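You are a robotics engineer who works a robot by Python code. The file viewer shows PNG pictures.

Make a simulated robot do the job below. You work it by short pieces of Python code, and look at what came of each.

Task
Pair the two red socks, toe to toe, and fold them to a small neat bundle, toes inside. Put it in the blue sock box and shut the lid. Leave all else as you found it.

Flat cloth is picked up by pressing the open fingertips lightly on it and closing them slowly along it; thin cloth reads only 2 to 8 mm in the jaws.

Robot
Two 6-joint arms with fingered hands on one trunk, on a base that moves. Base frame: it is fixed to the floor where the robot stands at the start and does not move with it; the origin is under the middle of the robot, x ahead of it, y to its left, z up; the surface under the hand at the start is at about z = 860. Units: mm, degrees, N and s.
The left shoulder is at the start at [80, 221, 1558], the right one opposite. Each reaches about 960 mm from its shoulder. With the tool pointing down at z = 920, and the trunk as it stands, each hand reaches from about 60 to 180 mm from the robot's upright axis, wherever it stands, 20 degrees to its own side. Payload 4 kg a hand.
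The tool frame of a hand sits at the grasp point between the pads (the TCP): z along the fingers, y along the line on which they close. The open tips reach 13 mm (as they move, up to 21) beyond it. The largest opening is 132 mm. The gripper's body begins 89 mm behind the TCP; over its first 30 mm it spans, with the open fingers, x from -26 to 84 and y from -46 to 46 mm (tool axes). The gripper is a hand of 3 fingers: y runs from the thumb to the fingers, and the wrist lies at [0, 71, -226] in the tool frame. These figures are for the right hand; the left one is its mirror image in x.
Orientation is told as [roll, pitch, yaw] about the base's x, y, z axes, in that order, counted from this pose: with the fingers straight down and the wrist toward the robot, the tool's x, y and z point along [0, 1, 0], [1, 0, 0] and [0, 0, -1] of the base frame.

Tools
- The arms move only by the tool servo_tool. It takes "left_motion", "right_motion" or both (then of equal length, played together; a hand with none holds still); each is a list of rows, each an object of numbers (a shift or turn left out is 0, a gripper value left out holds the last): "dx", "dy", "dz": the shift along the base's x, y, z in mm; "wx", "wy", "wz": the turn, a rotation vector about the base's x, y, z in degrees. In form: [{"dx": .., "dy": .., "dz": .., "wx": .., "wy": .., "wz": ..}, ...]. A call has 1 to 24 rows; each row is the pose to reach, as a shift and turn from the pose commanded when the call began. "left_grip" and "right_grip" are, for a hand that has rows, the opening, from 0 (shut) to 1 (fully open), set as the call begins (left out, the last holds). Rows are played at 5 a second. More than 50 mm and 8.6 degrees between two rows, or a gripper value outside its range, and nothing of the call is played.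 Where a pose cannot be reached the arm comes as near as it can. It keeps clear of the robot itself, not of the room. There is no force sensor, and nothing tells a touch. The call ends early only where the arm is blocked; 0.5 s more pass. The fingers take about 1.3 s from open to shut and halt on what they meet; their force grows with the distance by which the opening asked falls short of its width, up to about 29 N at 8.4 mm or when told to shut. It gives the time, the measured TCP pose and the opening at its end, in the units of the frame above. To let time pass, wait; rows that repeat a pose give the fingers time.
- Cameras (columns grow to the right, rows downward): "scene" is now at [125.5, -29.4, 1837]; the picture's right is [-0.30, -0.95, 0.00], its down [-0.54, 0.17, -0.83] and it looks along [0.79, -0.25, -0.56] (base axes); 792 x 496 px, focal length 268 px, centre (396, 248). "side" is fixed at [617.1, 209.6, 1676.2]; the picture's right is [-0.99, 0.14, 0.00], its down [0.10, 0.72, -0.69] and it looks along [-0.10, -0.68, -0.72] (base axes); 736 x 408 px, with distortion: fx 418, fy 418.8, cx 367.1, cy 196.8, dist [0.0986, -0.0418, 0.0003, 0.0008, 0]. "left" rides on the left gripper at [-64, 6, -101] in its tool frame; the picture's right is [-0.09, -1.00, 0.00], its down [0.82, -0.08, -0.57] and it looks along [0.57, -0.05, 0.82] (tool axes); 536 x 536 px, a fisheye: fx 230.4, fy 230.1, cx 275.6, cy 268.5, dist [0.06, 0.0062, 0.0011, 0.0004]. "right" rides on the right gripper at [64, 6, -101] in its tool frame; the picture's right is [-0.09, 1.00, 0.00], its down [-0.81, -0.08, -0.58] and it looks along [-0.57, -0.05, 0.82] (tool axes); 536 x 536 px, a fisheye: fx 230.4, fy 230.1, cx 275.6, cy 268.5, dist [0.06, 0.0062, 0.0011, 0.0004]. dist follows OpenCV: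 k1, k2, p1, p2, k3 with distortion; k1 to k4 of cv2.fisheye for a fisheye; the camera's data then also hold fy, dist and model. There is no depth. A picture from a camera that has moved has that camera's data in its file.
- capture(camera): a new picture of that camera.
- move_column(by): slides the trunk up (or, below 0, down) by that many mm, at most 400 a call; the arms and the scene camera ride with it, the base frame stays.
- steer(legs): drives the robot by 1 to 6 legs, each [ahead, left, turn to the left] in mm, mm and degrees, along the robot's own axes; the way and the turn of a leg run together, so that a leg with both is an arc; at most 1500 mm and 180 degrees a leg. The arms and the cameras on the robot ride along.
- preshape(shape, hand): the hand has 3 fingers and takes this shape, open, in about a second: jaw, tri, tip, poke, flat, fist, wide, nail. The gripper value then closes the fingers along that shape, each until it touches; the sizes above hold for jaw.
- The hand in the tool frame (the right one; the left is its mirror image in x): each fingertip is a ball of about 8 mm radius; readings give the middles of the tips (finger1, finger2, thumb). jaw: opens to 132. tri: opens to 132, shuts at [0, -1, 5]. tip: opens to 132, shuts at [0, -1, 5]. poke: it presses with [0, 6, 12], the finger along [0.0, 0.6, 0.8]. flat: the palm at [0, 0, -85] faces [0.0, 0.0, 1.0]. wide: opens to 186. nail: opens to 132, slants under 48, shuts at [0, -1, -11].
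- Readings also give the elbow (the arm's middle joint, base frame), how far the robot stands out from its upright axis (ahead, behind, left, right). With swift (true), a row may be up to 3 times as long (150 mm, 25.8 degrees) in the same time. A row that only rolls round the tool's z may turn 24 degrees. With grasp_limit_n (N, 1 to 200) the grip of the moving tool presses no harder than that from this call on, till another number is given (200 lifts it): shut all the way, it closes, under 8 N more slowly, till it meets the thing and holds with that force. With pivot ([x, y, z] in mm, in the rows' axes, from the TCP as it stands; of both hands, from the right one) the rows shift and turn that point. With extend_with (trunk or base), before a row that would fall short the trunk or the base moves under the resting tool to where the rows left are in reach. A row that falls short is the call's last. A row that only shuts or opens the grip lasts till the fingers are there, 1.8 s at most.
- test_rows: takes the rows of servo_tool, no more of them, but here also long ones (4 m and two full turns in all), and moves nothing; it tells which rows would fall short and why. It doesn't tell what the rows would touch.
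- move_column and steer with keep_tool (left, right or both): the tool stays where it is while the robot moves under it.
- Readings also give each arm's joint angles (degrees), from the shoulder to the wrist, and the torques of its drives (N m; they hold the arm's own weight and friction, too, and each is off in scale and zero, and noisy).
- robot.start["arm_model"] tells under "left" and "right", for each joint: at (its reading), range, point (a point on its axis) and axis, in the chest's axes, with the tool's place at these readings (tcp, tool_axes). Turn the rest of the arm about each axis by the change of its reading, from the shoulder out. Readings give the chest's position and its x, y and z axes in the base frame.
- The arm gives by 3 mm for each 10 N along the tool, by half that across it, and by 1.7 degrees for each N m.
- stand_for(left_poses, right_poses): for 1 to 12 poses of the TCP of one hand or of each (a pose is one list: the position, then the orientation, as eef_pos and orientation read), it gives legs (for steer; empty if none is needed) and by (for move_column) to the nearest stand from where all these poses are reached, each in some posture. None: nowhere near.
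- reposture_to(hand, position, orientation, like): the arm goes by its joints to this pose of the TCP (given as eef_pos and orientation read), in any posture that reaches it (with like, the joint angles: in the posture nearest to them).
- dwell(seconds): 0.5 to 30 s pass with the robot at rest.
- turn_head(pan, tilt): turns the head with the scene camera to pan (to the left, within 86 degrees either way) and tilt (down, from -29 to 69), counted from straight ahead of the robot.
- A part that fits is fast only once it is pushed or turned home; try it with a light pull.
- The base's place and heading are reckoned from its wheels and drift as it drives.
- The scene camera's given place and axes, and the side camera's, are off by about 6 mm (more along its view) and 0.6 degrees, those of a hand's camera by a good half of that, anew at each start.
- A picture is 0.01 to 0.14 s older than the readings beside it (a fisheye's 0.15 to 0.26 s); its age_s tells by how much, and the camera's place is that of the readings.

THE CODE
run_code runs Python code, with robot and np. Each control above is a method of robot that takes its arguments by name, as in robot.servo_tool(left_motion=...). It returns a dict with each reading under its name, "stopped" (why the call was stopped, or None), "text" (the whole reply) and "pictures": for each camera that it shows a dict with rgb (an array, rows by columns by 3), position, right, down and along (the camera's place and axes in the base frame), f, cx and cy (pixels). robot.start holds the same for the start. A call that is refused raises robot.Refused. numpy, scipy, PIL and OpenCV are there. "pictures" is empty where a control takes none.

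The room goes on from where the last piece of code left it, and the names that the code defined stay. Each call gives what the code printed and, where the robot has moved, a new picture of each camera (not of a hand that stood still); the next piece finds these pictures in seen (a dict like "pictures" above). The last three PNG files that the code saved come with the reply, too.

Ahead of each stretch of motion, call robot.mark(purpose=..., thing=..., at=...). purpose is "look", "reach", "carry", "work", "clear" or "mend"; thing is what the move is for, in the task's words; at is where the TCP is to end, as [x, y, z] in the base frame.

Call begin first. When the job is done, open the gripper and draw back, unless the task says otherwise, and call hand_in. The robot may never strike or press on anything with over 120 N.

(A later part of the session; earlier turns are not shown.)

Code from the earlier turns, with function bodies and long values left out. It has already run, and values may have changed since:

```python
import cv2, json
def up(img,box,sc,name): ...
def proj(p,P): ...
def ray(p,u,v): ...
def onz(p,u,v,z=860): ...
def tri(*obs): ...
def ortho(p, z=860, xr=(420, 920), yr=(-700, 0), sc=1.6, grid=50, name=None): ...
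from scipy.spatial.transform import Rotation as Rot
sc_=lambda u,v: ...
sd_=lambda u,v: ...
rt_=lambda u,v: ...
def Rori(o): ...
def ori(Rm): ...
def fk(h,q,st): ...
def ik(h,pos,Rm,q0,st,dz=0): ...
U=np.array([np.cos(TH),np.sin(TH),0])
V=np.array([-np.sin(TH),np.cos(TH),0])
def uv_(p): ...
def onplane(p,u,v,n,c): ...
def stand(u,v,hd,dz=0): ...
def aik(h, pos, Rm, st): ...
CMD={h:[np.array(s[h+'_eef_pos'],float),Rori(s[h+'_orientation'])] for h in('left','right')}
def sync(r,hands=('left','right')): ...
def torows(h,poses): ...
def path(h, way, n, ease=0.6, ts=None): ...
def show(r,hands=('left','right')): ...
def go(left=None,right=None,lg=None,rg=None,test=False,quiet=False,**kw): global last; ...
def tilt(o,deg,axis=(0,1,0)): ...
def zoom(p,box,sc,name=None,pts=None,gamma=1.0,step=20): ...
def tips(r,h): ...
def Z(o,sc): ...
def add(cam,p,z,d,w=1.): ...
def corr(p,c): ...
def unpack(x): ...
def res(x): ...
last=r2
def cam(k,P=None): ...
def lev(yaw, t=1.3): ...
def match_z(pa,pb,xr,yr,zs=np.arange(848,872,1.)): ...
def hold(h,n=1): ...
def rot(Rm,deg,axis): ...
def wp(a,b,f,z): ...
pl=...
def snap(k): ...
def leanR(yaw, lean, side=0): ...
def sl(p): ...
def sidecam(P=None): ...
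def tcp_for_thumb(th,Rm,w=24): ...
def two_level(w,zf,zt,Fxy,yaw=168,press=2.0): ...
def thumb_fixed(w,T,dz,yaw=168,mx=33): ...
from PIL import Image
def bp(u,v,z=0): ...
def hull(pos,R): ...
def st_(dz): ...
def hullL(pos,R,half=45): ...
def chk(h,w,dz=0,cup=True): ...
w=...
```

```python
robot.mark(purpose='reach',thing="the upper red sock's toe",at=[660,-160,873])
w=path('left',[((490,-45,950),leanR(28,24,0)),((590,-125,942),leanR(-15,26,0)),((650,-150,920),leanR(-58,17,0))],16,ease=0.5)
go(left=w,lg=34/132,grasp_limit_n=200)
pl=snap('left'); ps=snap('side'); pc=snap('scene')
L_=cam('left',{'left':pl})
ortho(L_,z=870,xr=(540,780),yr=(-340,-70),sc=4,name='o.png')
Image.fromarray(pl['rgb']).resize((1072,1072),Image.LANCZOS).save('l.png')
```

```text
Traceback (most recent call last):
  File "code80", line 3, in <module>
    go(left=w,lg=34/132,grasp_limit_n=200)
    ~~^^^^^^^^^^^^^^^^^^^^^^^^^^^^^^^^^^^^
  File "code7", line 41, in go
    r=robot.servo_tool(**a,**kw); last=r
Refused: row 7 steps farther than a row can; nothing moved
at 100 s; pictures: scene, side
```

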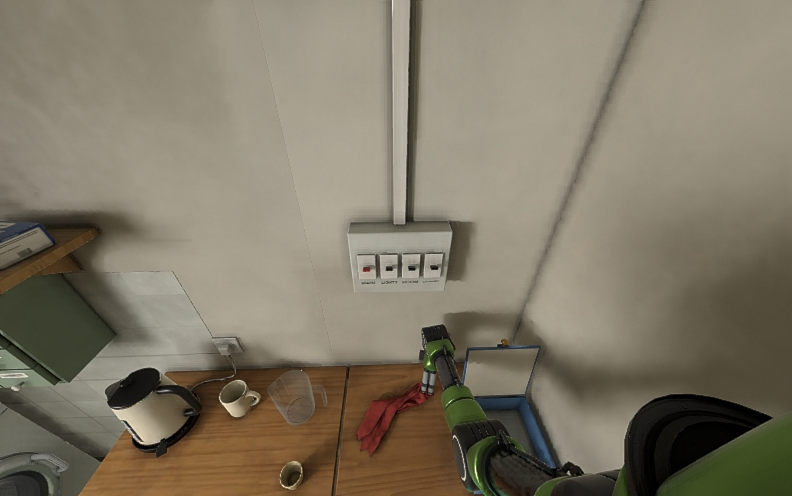

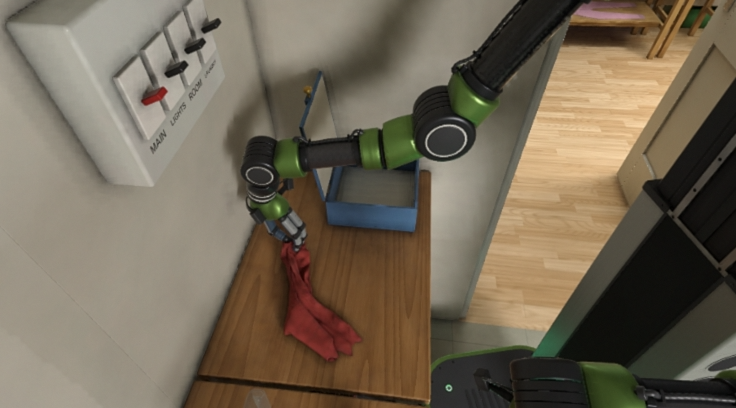

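```python
def okrows(h,w,mm=49,dg=8.4):
    P=[CMD[h]]+list(w)
    return all(np.linalg.norm(P[i+1][0]-P[i][0])<=mm and np.degrees(Rot.from_matrix(P[i+1][1]@P[i][1].T).magnitude())<=dg for i in range(len(w)))
def apath(h,way,n=3,ease=0.5,ts=None):
    while True:
        w=path(h,way,n,ease,ts)
        if okrows(h,w): return w
        n+=1
w=apath('left',[((490,-45,950),leanR(28,24,0)),((590,-125,942),leanR(-15,26,0)),((650,-150,920),leanR(-58,17,0))],14,ease=0.4); print(len(w))
go(left=w,lg=34/132,grasp_limit_n=200)
pl=snap('left'); ps=snap('side'); pc=snap('scene')
L_=cam('left',{'left':pl})
ortho(L_,z=870,xr=(540,780),yr=(-340,-70),sc=4,name='o.png')
Image.fromarray(pl['rgb']).resize((1072,1072),Image.LANCZOS).save('l.png')
```

```text
17
t 104.1 stopped None
left [ 652.1 -151.8  919.2] [ -0.2 -17.  -57.8] w 33.3 | cmd [ 650. -150.  920.] [  0. -17. -58.]
   tips [[-11.8, 24.4, 4.9], [12.0, 23.5, 5.8], [0.2, -26.2, 3.2]] q [-31.4, 21.3, 0.0, 63.9, -10.4, -105.6, -27.9] tq [-0.65, 18.69, -0.84, 6.62, -0.29, -0.18, -0.13]
at 104 s; pictures: scene, left, side, o.png, l.png
```

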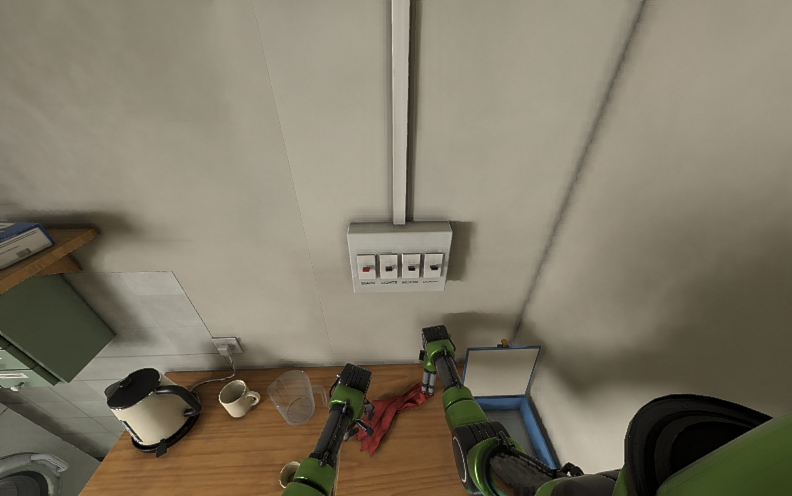

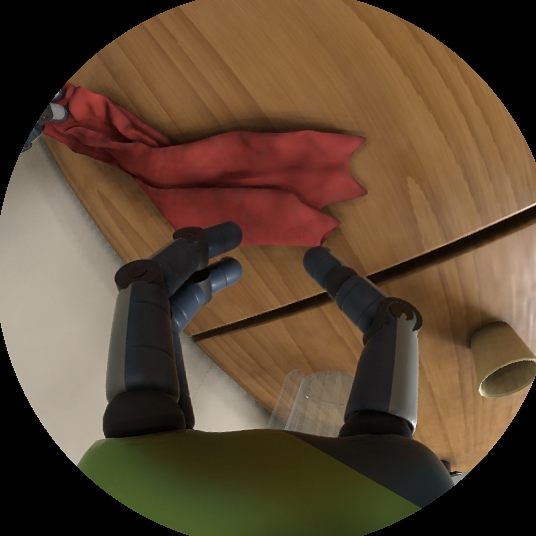

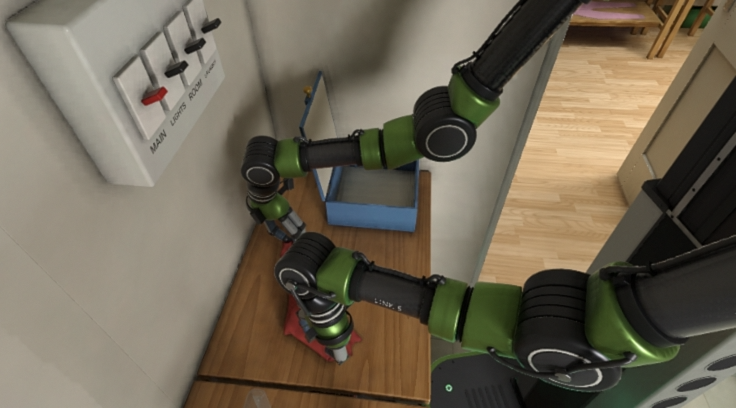

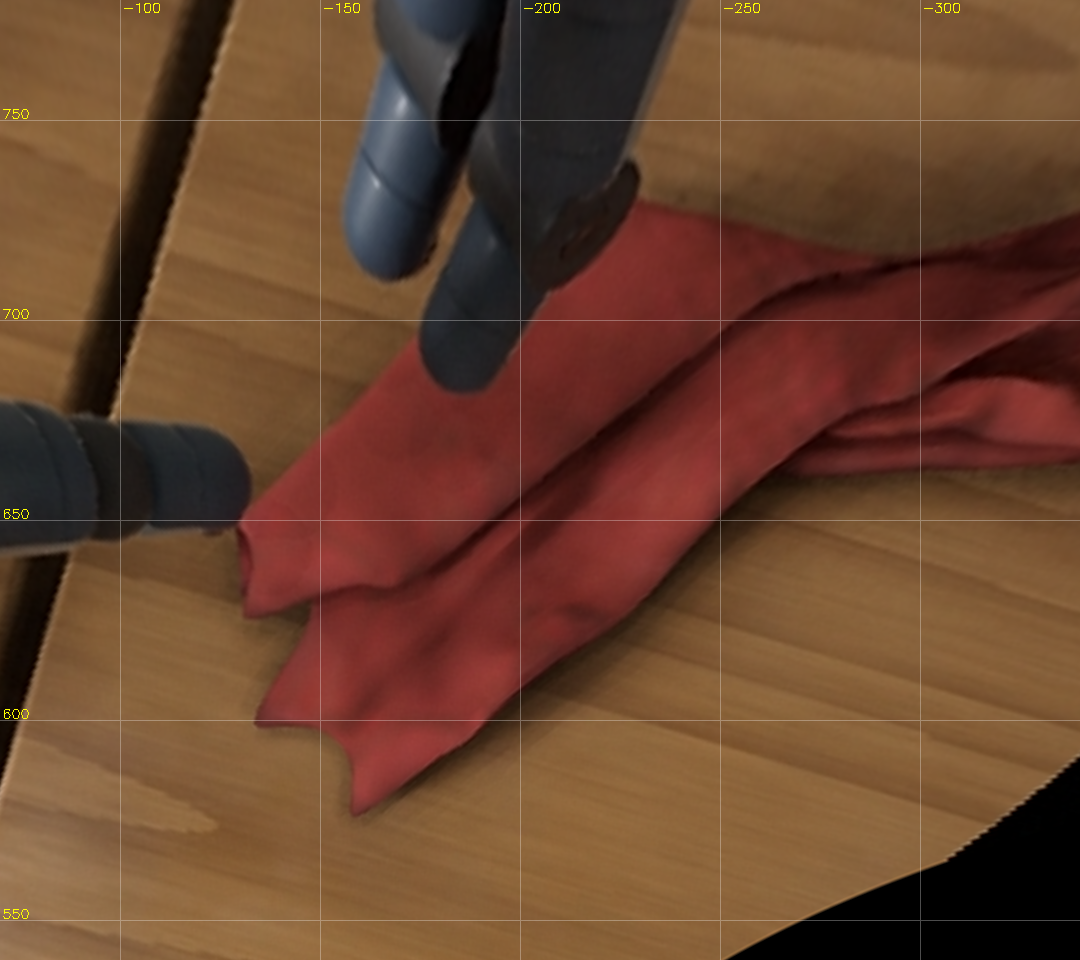

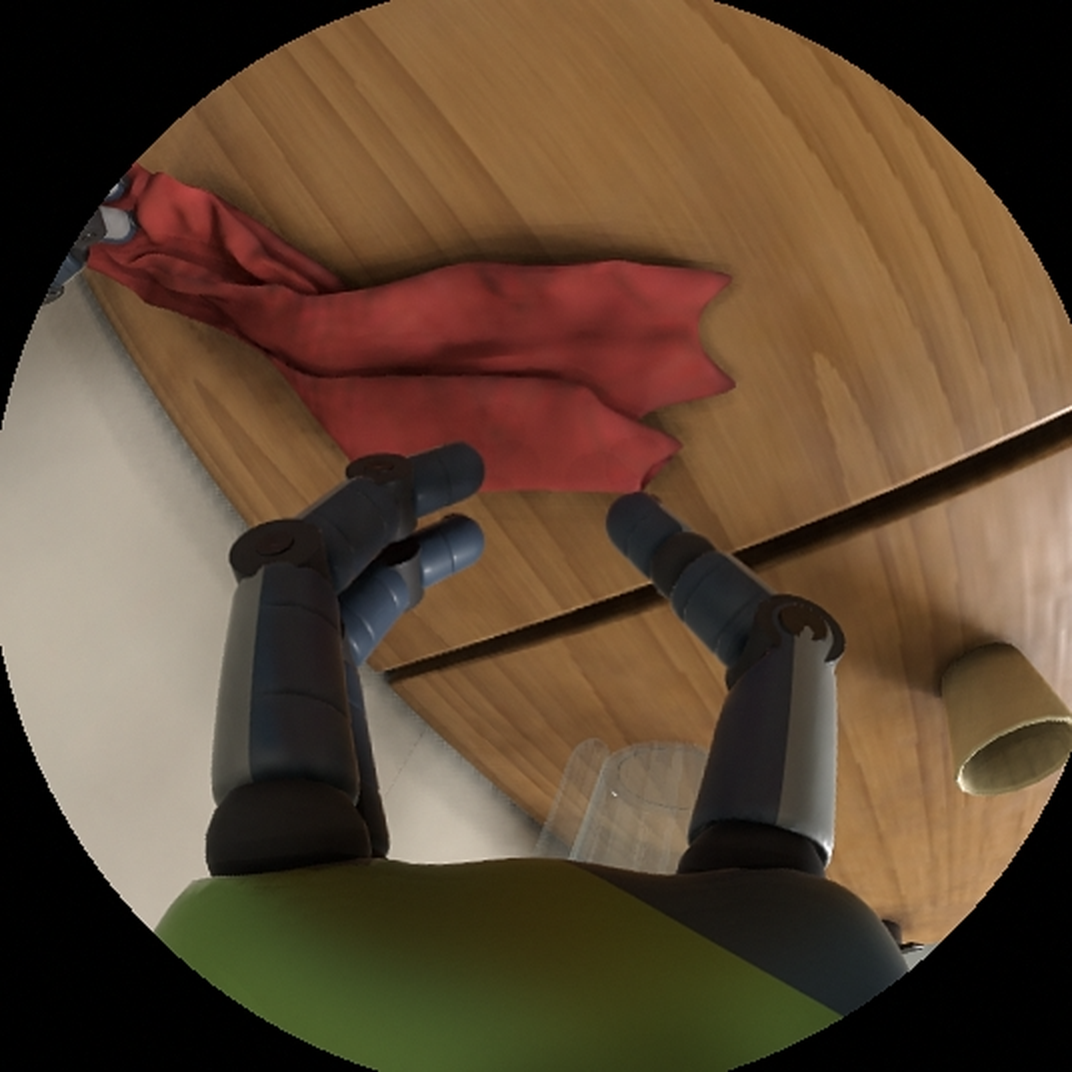

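```python
before={h:(np.array(last[h+'_eef_pos']),Rori(last[h+'_orientation'])) for h in ('left','right')}
print(last['chest position'])
last=robot.move_column(by=-45,keep_tool='both')
show(last,['left','right']); print(last['chest position'],last['stopped'])
for h in ('left','right'):
    d=np.array(last[h+'_eef_pos'])-before[h][0]; print(h,d)
pl=snap('left'); L_=cam('left',{'left':pl})
yaw=-55; d_=np.array([np.cos(np.radians(yaw)),np.sin(np.radians(yaw)),0]); n_=np.array([-d_[1],d_[0],0])
th=np.array([643,-141,872.]); fg=th+48*d_
im,_=ortho(L_,z=870,xr=(560,740),yr=(-260,-100),sc=6)
for p_ in (th,fg+12*n_,fg-12*n_): cv2.circle(im,(int((-100-p_[1])*6),int((740-p_[0])*6)),48,(0,255,0),1)
Image.fromarray(im).save('o.png')
print(aik('left',(th+fg)/2+[0,0,2],leanR(yaw,4),last)[:2],aik('left',(610,-168,875),leanR(yaw,1.3),last)[:2])
```

```text
[139.2, -113.1, 1558.1]
t 105.5 stopped None
left [ 650.7 -152.4  919.9] [  0.  -17.1 -57.7] w 33.3 | cmd [ 650. -150.  920.] [  0. -17. -58.]
   tips [[-11.8, 24.4, 4.9], [12.0, 23.5, 5.8], [0.2, -26.2, 3.2]] q [-31.4, 20.4, 0.0, 73.0, -11.0, -113.5, -29.4] tq [-0.28, 18.64, -0.69, 6.77, -0.2, -0.16, -0.1]
right [ 693.1 -391.9  904.9] [ -0.2 -27.1 147.9] w 0.0 | cmd [ 693. -388.  905.] [  0. -27. 148.]
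   tips [[11.0, 4.4, 5.8], [-12.0, 4.2, 5.2], [-0.5, -11.3, 3.7]] q [9.7, 21.4, 0.0, 68.5, -4.9, -77.8, -156.4] tq [0.55, 14.26, -1.2, 7.56, 0.14, -0.19, 0.13]
[138.3, -112.1, 1513.2] None
left [-1.4 -0.6  0.7]
right [0.2 0.5 0.4]
(array([ -34. ,   36.7,    0. ,   37.2,  -13. , -107.5,  -21.6]), np.float64(703.8897894099822)) (array([ -37.8,   30.2,    0. ,   48.1,  -12.1, -115.2,  -19.3]), np.float64(685.822617827643))
at 105 s; pictures: scene, side, o.png
```

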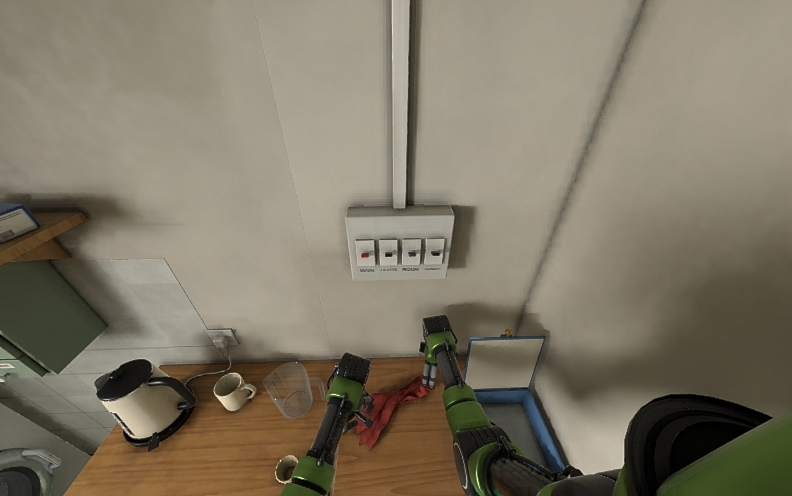

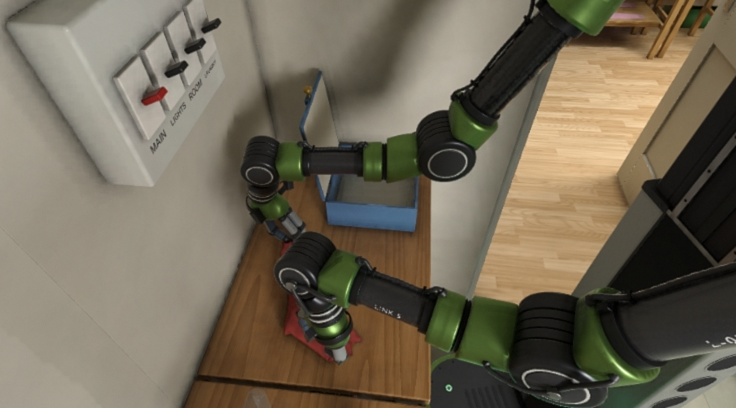

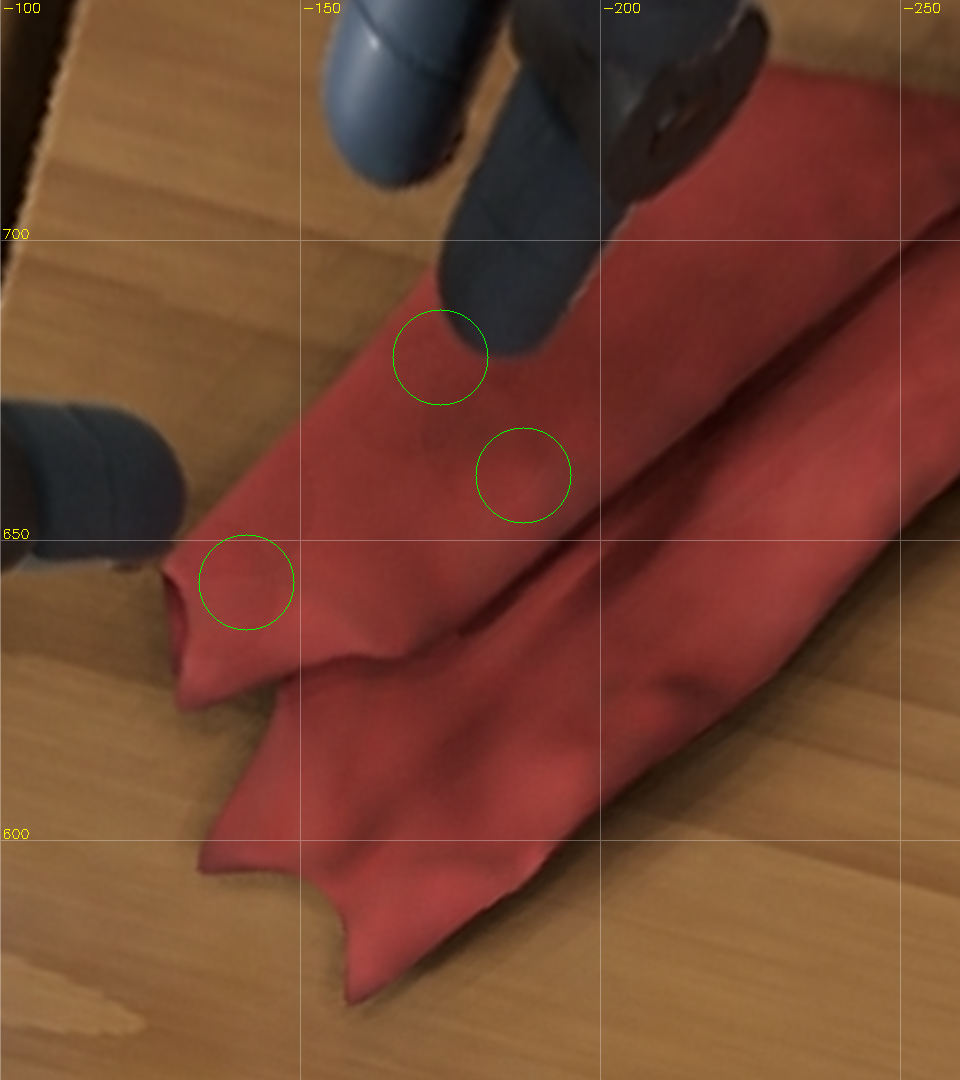

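```python
w=apath('left',[((655,-158,893),leanR(-56,8,0)),((655,-159,874.5),leanR(-55,4,0))],6,ease=0.7)
r=go(left=w,test=True)
if 'every row is in reach' in r['text']:
    go(left=w); print(tips(last,'left'))
pl=snap('left'); zoom(pl,(130,130,420,340),4,'l.png',gamma=0.75);
```

```text
every row is in reach
left fingertips at the last pose, as now bent (base frame): [[661.0, -188.0, 870.0], [680.0, -173.0, 870.0], [642.0, -139.0, 868.0]]
t 107.1 stopped None
left [ 656.2 -160.6  877.7] [  0.1  -3.7 -55.2] w 34.0 | cmd [ 655.  -159.   874.5] [  0.  -4. -55.]
   tips [[-11.8, 24.4, 4.9], [11.8, 24.6, 4.8], [0.1, -24.4, 4.0]] q [-34.2, 35.3, 0.0, 40.5, -13.3, -109.5, -22.1] tq [-1.01, 16.61, -0.78, 3.21, 0.43, 0.58, -0.13]
[[ 660.6 -187.6  874.4]
 [ 680.1 -174.3  874.5]
 [ 642.5 -140.8  872.1]]
at 107 s; pictures: scene, left, side, l.png
```

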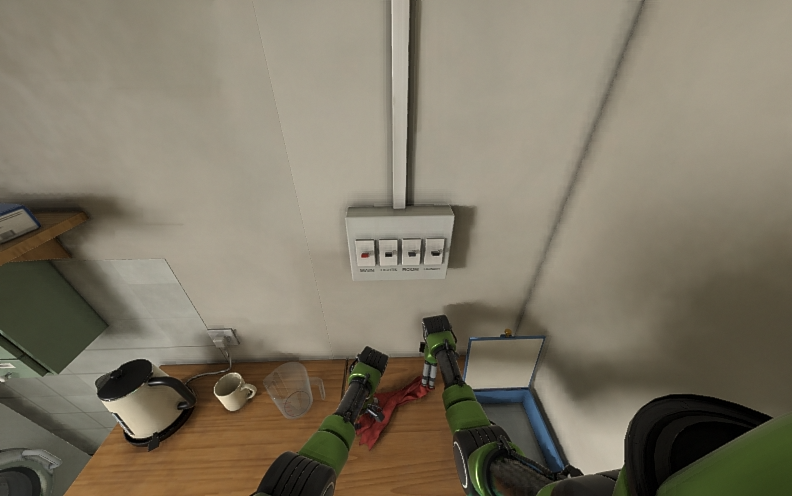

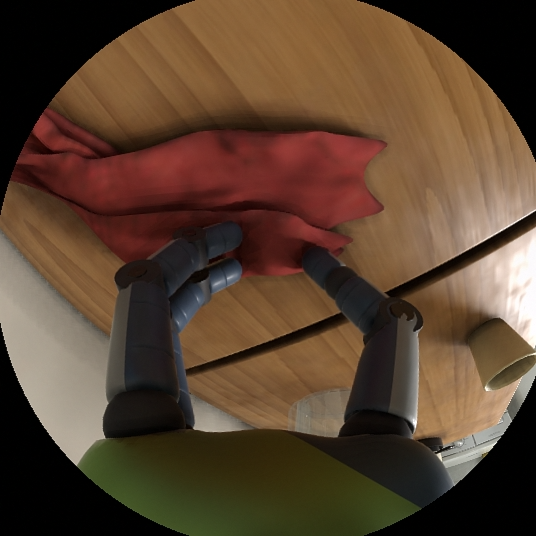

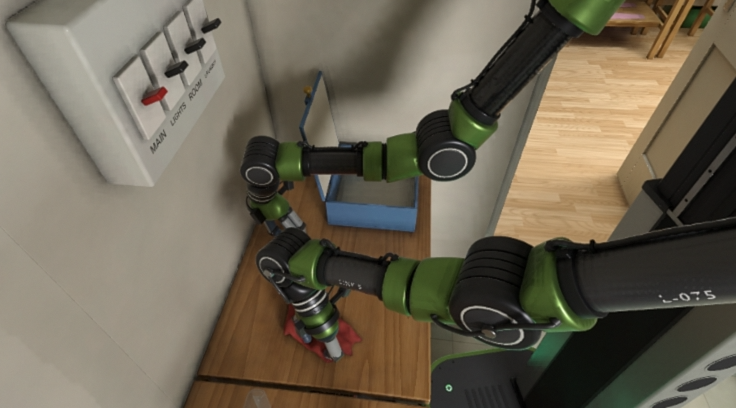

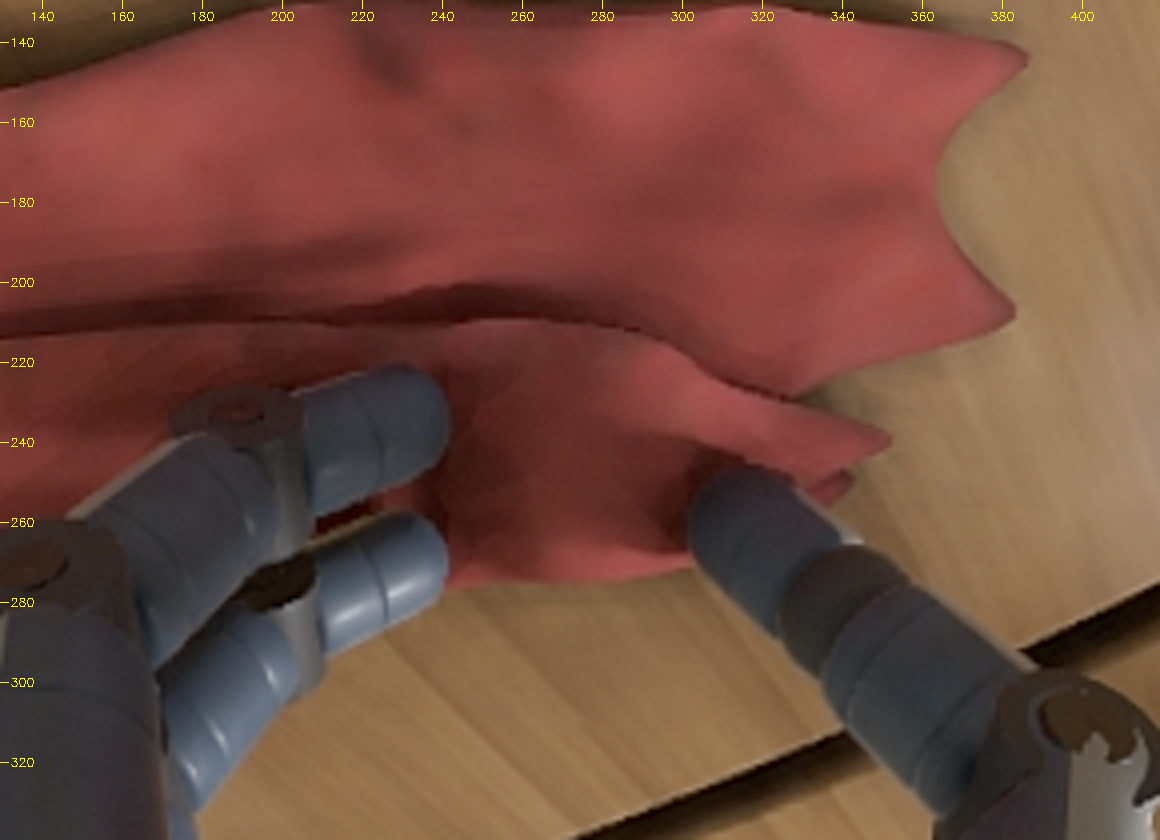

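```python
def pinch(h,dvec,travel,n=7,dz=0,lim=7.9):
    p0,R0=CMD[h]
    rows=[(p0+np.asarray(dvec)*travel*min(1,(i+1)/(n-1))+np.array([0,0,dz*min(1,(i+1)/(n-1))]),R0) for i in range(n+1)]
    kw={h:rows,('lg' if h=='left' else 'rg'):0}
    return go(**kw,grasp_limit_n=lim)
yaw=-55; d_=np.array([np.cos(np.radians(yaw)),np.sin(np.radians(yaw)),0])
pinch('left',d_,13,n=7); print(tips(last,'left'))
pl=snap('left'); zoom(pl,(130,130,420,340),4,'l.png',gamma=0.75);
```

```text
t 109.5 stopped None
left [ 664.1 -173.3  877.9] [  0.1  -4.1 -55.2] w 0.0 | cmd [ 662.5 -169.6  874.5] [  0.  -4. -55.]
   tips [[-12.1, 4.0, 4.4], [12.5, 4.8, 5.1], [-0.5, -10.4, 3.0]] q [-34.7, 39.6, 0.0, 32.6, -12.7, -105.8, -20.8] tq [0.2, 16.42, -0.8, 2.25, -0.09, 0.39, -0.05]
[[ 656.6 -183.7  873.8]
 [ 677.3 -170.4  873.2]
 [ 657.9 -165.2  874.2]]
at 110 s; pictures: scene, left, side, l.png
```

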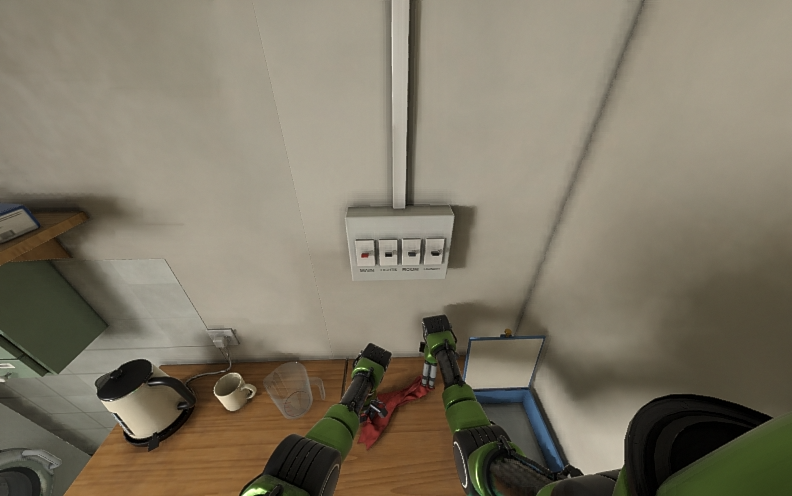

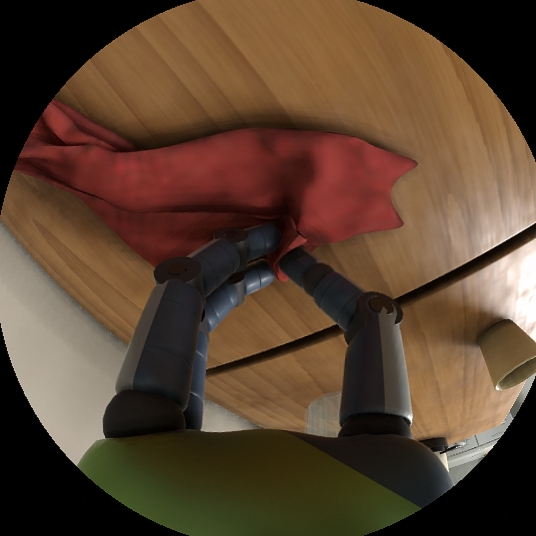

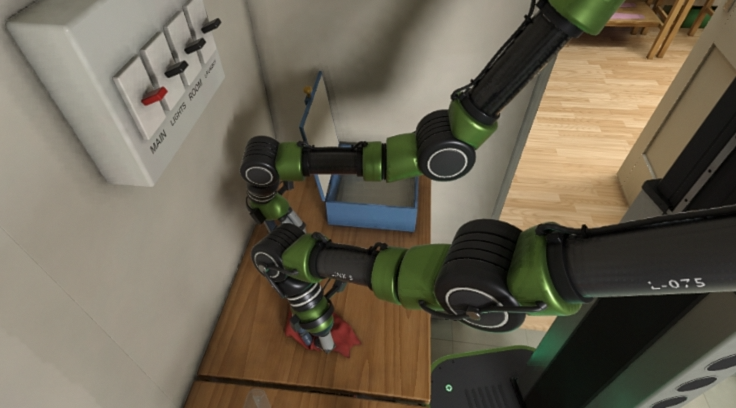

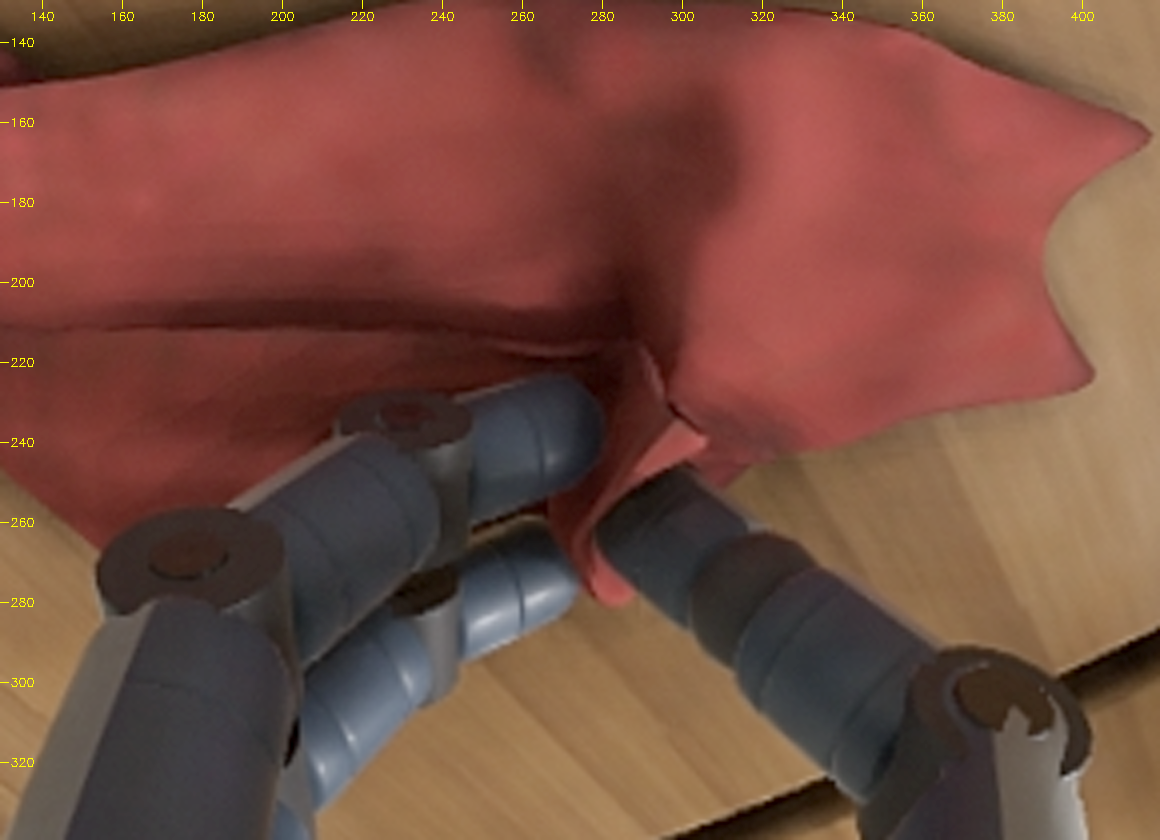

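```python
L_=cam('left',{'left':pl})
s1=onz(L_,417,163,863); s2=onz(L_,403,224,863); print(s1,s2,onz(L_,390,197,864),onz(L_,280,131,872))
robot.mark(purpose='work',thing='upper red sock, toe onto the other toe',at=[625,-192,877])
w=apath('left',[((659,-171,892),leanR(-55,10,0)),((640,-181,903),leanR(-54,16,0))],5,ease=0.5)
print([round(aik('left',p_,R_m,last)[0][5]) for p_,R_m in w])
r=go(left=w,test=True)
if 'every row is in reach' in r['text']:
    go(left=w,lg=0,grasp_limit_n=18)
pl=snap('left'); L_=cam('left',{'left':pl}); zoom(pl,(60,100,440,380),3,'l.png',gamma=0.75)
ortho(L_,z=867,xr=(540,780),yr=(-340,-70),sc=4,name='o.png');
```

```text
[ 575.9 -150.7  863. ] [ 603.  -127.9  863. ] [ 599.1 -147.2  864. ] [ 614.1 -211.4  872. ]
[-107, -109, -110, -111, -111]
every row is in reach
left fingertips at the last pose, as now bent (base frame): [[635.0, -193.0, 898.0], [655.0, -180.0, 899.0], [635.0, -174.0, 896.0]]
t 111.1 stopped None
left [ 641.3 -182.6  901.7] [  0.2 -15.8 -54.1] w 0.0 | cmd [ 640. -181.  903.] [  0. -16. -54.]
   tips [[-12.1, 4.0, 4.4], [12.1, 4.1, 4.9], [0.0, -10.4, 3.5]] q [-35.2, 22.8, 0.0, 66.4, -8.6, -111.7, -20.8] tq [-0.69, 18.57, -0.75, 7.26, -0.06, -0.2, -0.09]
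at 112 s; pictures: scene, left, side, l.png, o.png
```

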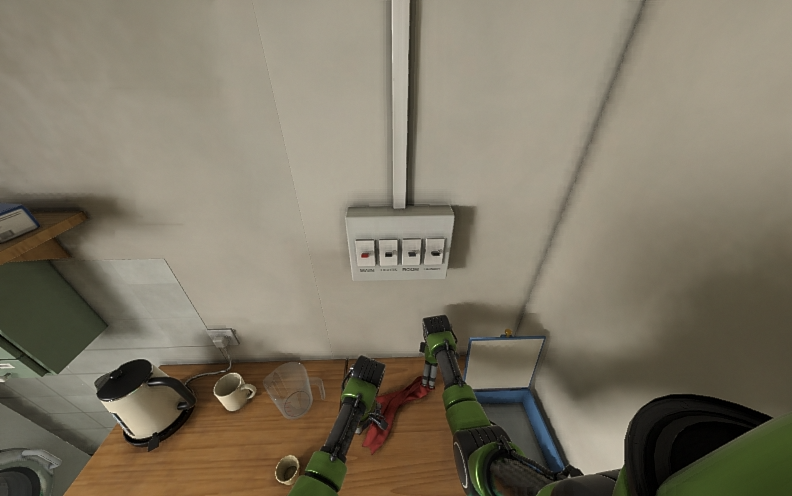

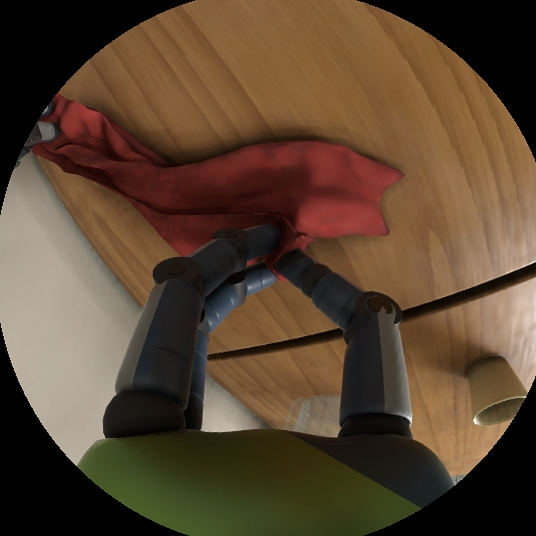

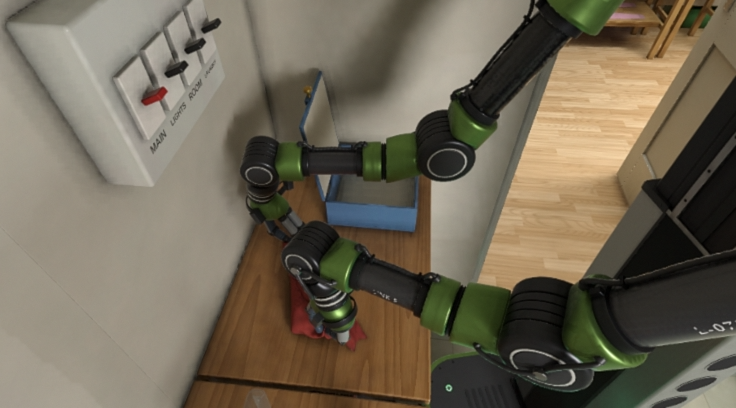

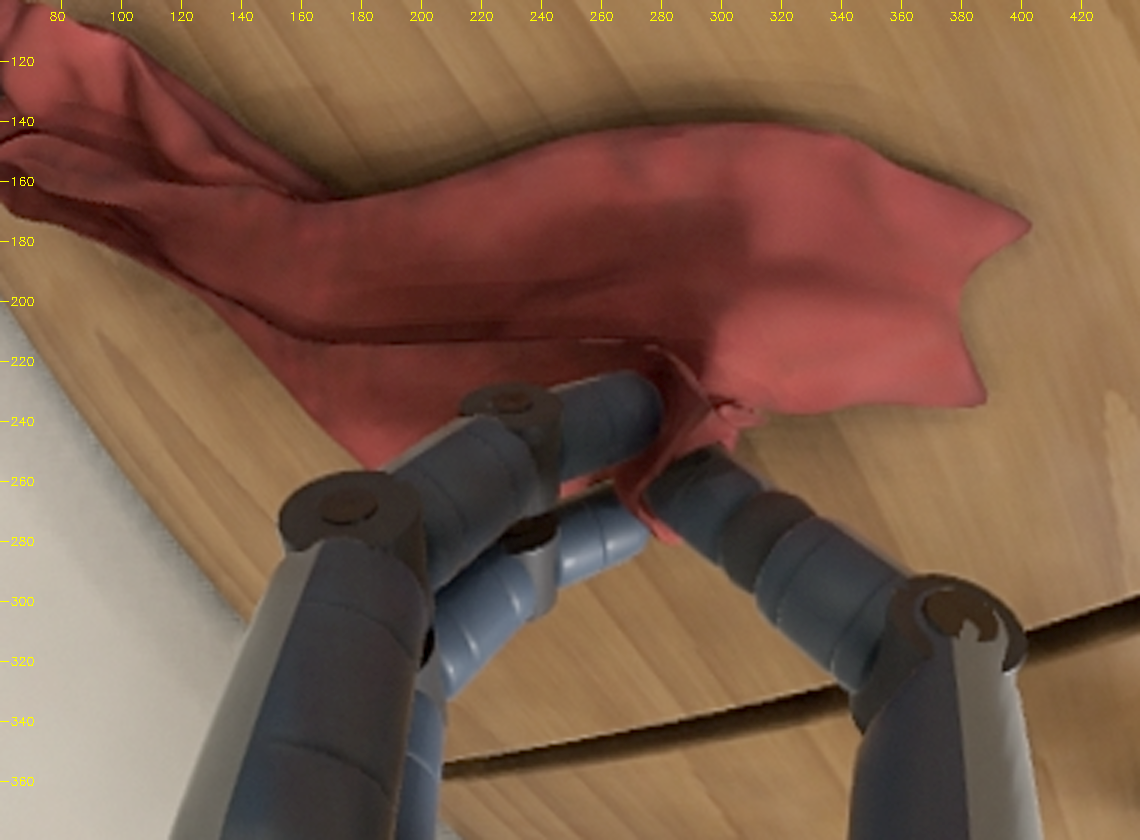

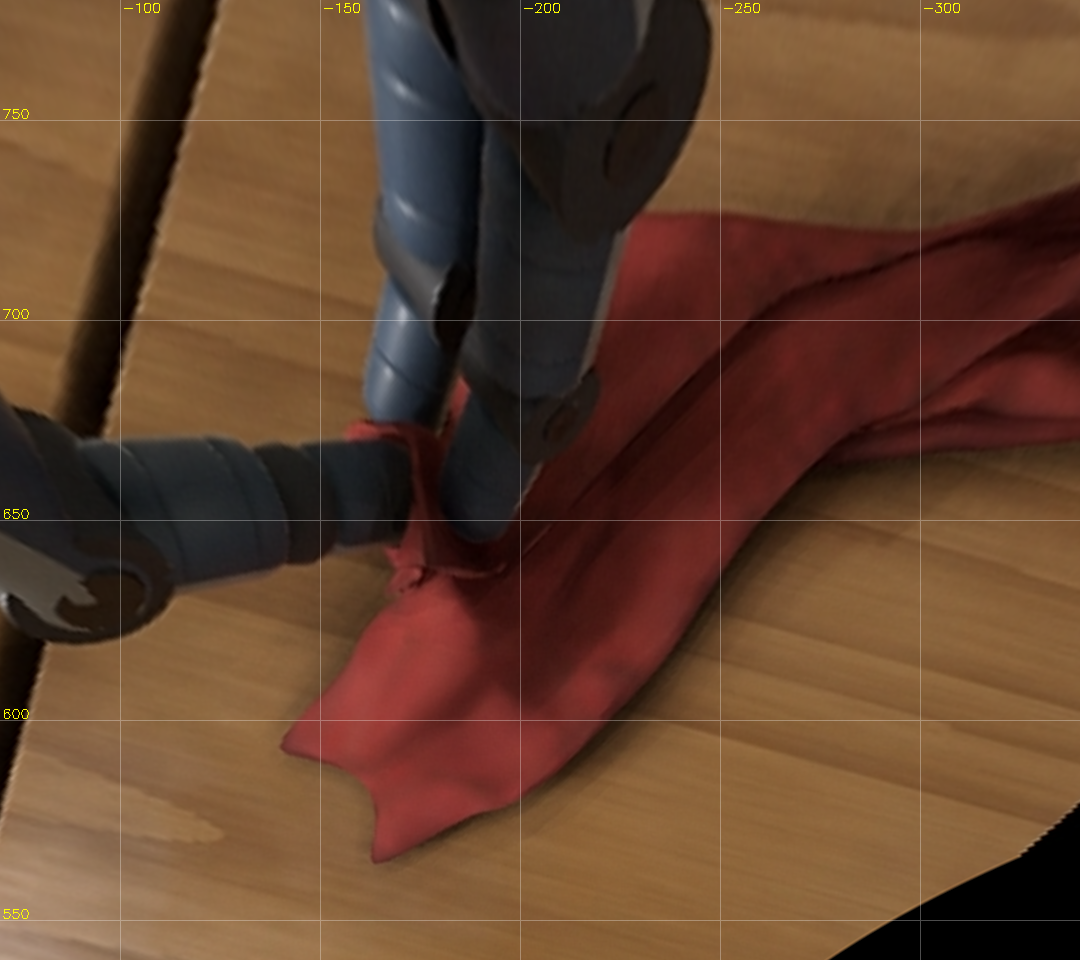

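```python
w=apath('left',[((632,-188,955),leanR(-45,28,0))],4,ease=0.5)
print([round(aik('left',p_,R_m,last)[0][5]) for p_,R_m in w])
r=go(left=w,test=True)
if 'every row is in reach' in r['text']:
    go(left=w)
pl=snap('left'); L_=cam('left',{'left':pl}); zoom(pl,(40,100,420,400),3,'l.png',gamma=0.75)
ps=snap('side'); zoom(ps,(240,200,420,400),5,'s.png')
pc=snap('scene'); zoom(pc,(330,340,460,470),7,'c.png');
```

```text
[-112, -113, -113, -113]
every row is in reach
left fingertips at the last pose, as now bent (base frame): [[629.0, -202.0, 952.0], [646.0, -185.0, 952.0], [628.0, -184.0, 947.0]]
t 113.0 stopped None
left [ 632.  -189.9  954.4] [  0.2 -28.2 -45.2] w 0.0 | cmd [ 632. -188.  955.] [  0. -28. -45.]
   tips [[-12.1, 4.0, 4.4], [12.1, 4.1, 4.9], [0.0, -10.4, 3.5]] q [-35.2, 13.9, 0.0, 87.3, -2.5, -112.6, -11.1] tq [-0.63, 15.42, -0.79, 7.66, -0.05, -0.02, -0.06]
at 114 s; pictures: scene, left, side, l.png, s.png, c.png
```

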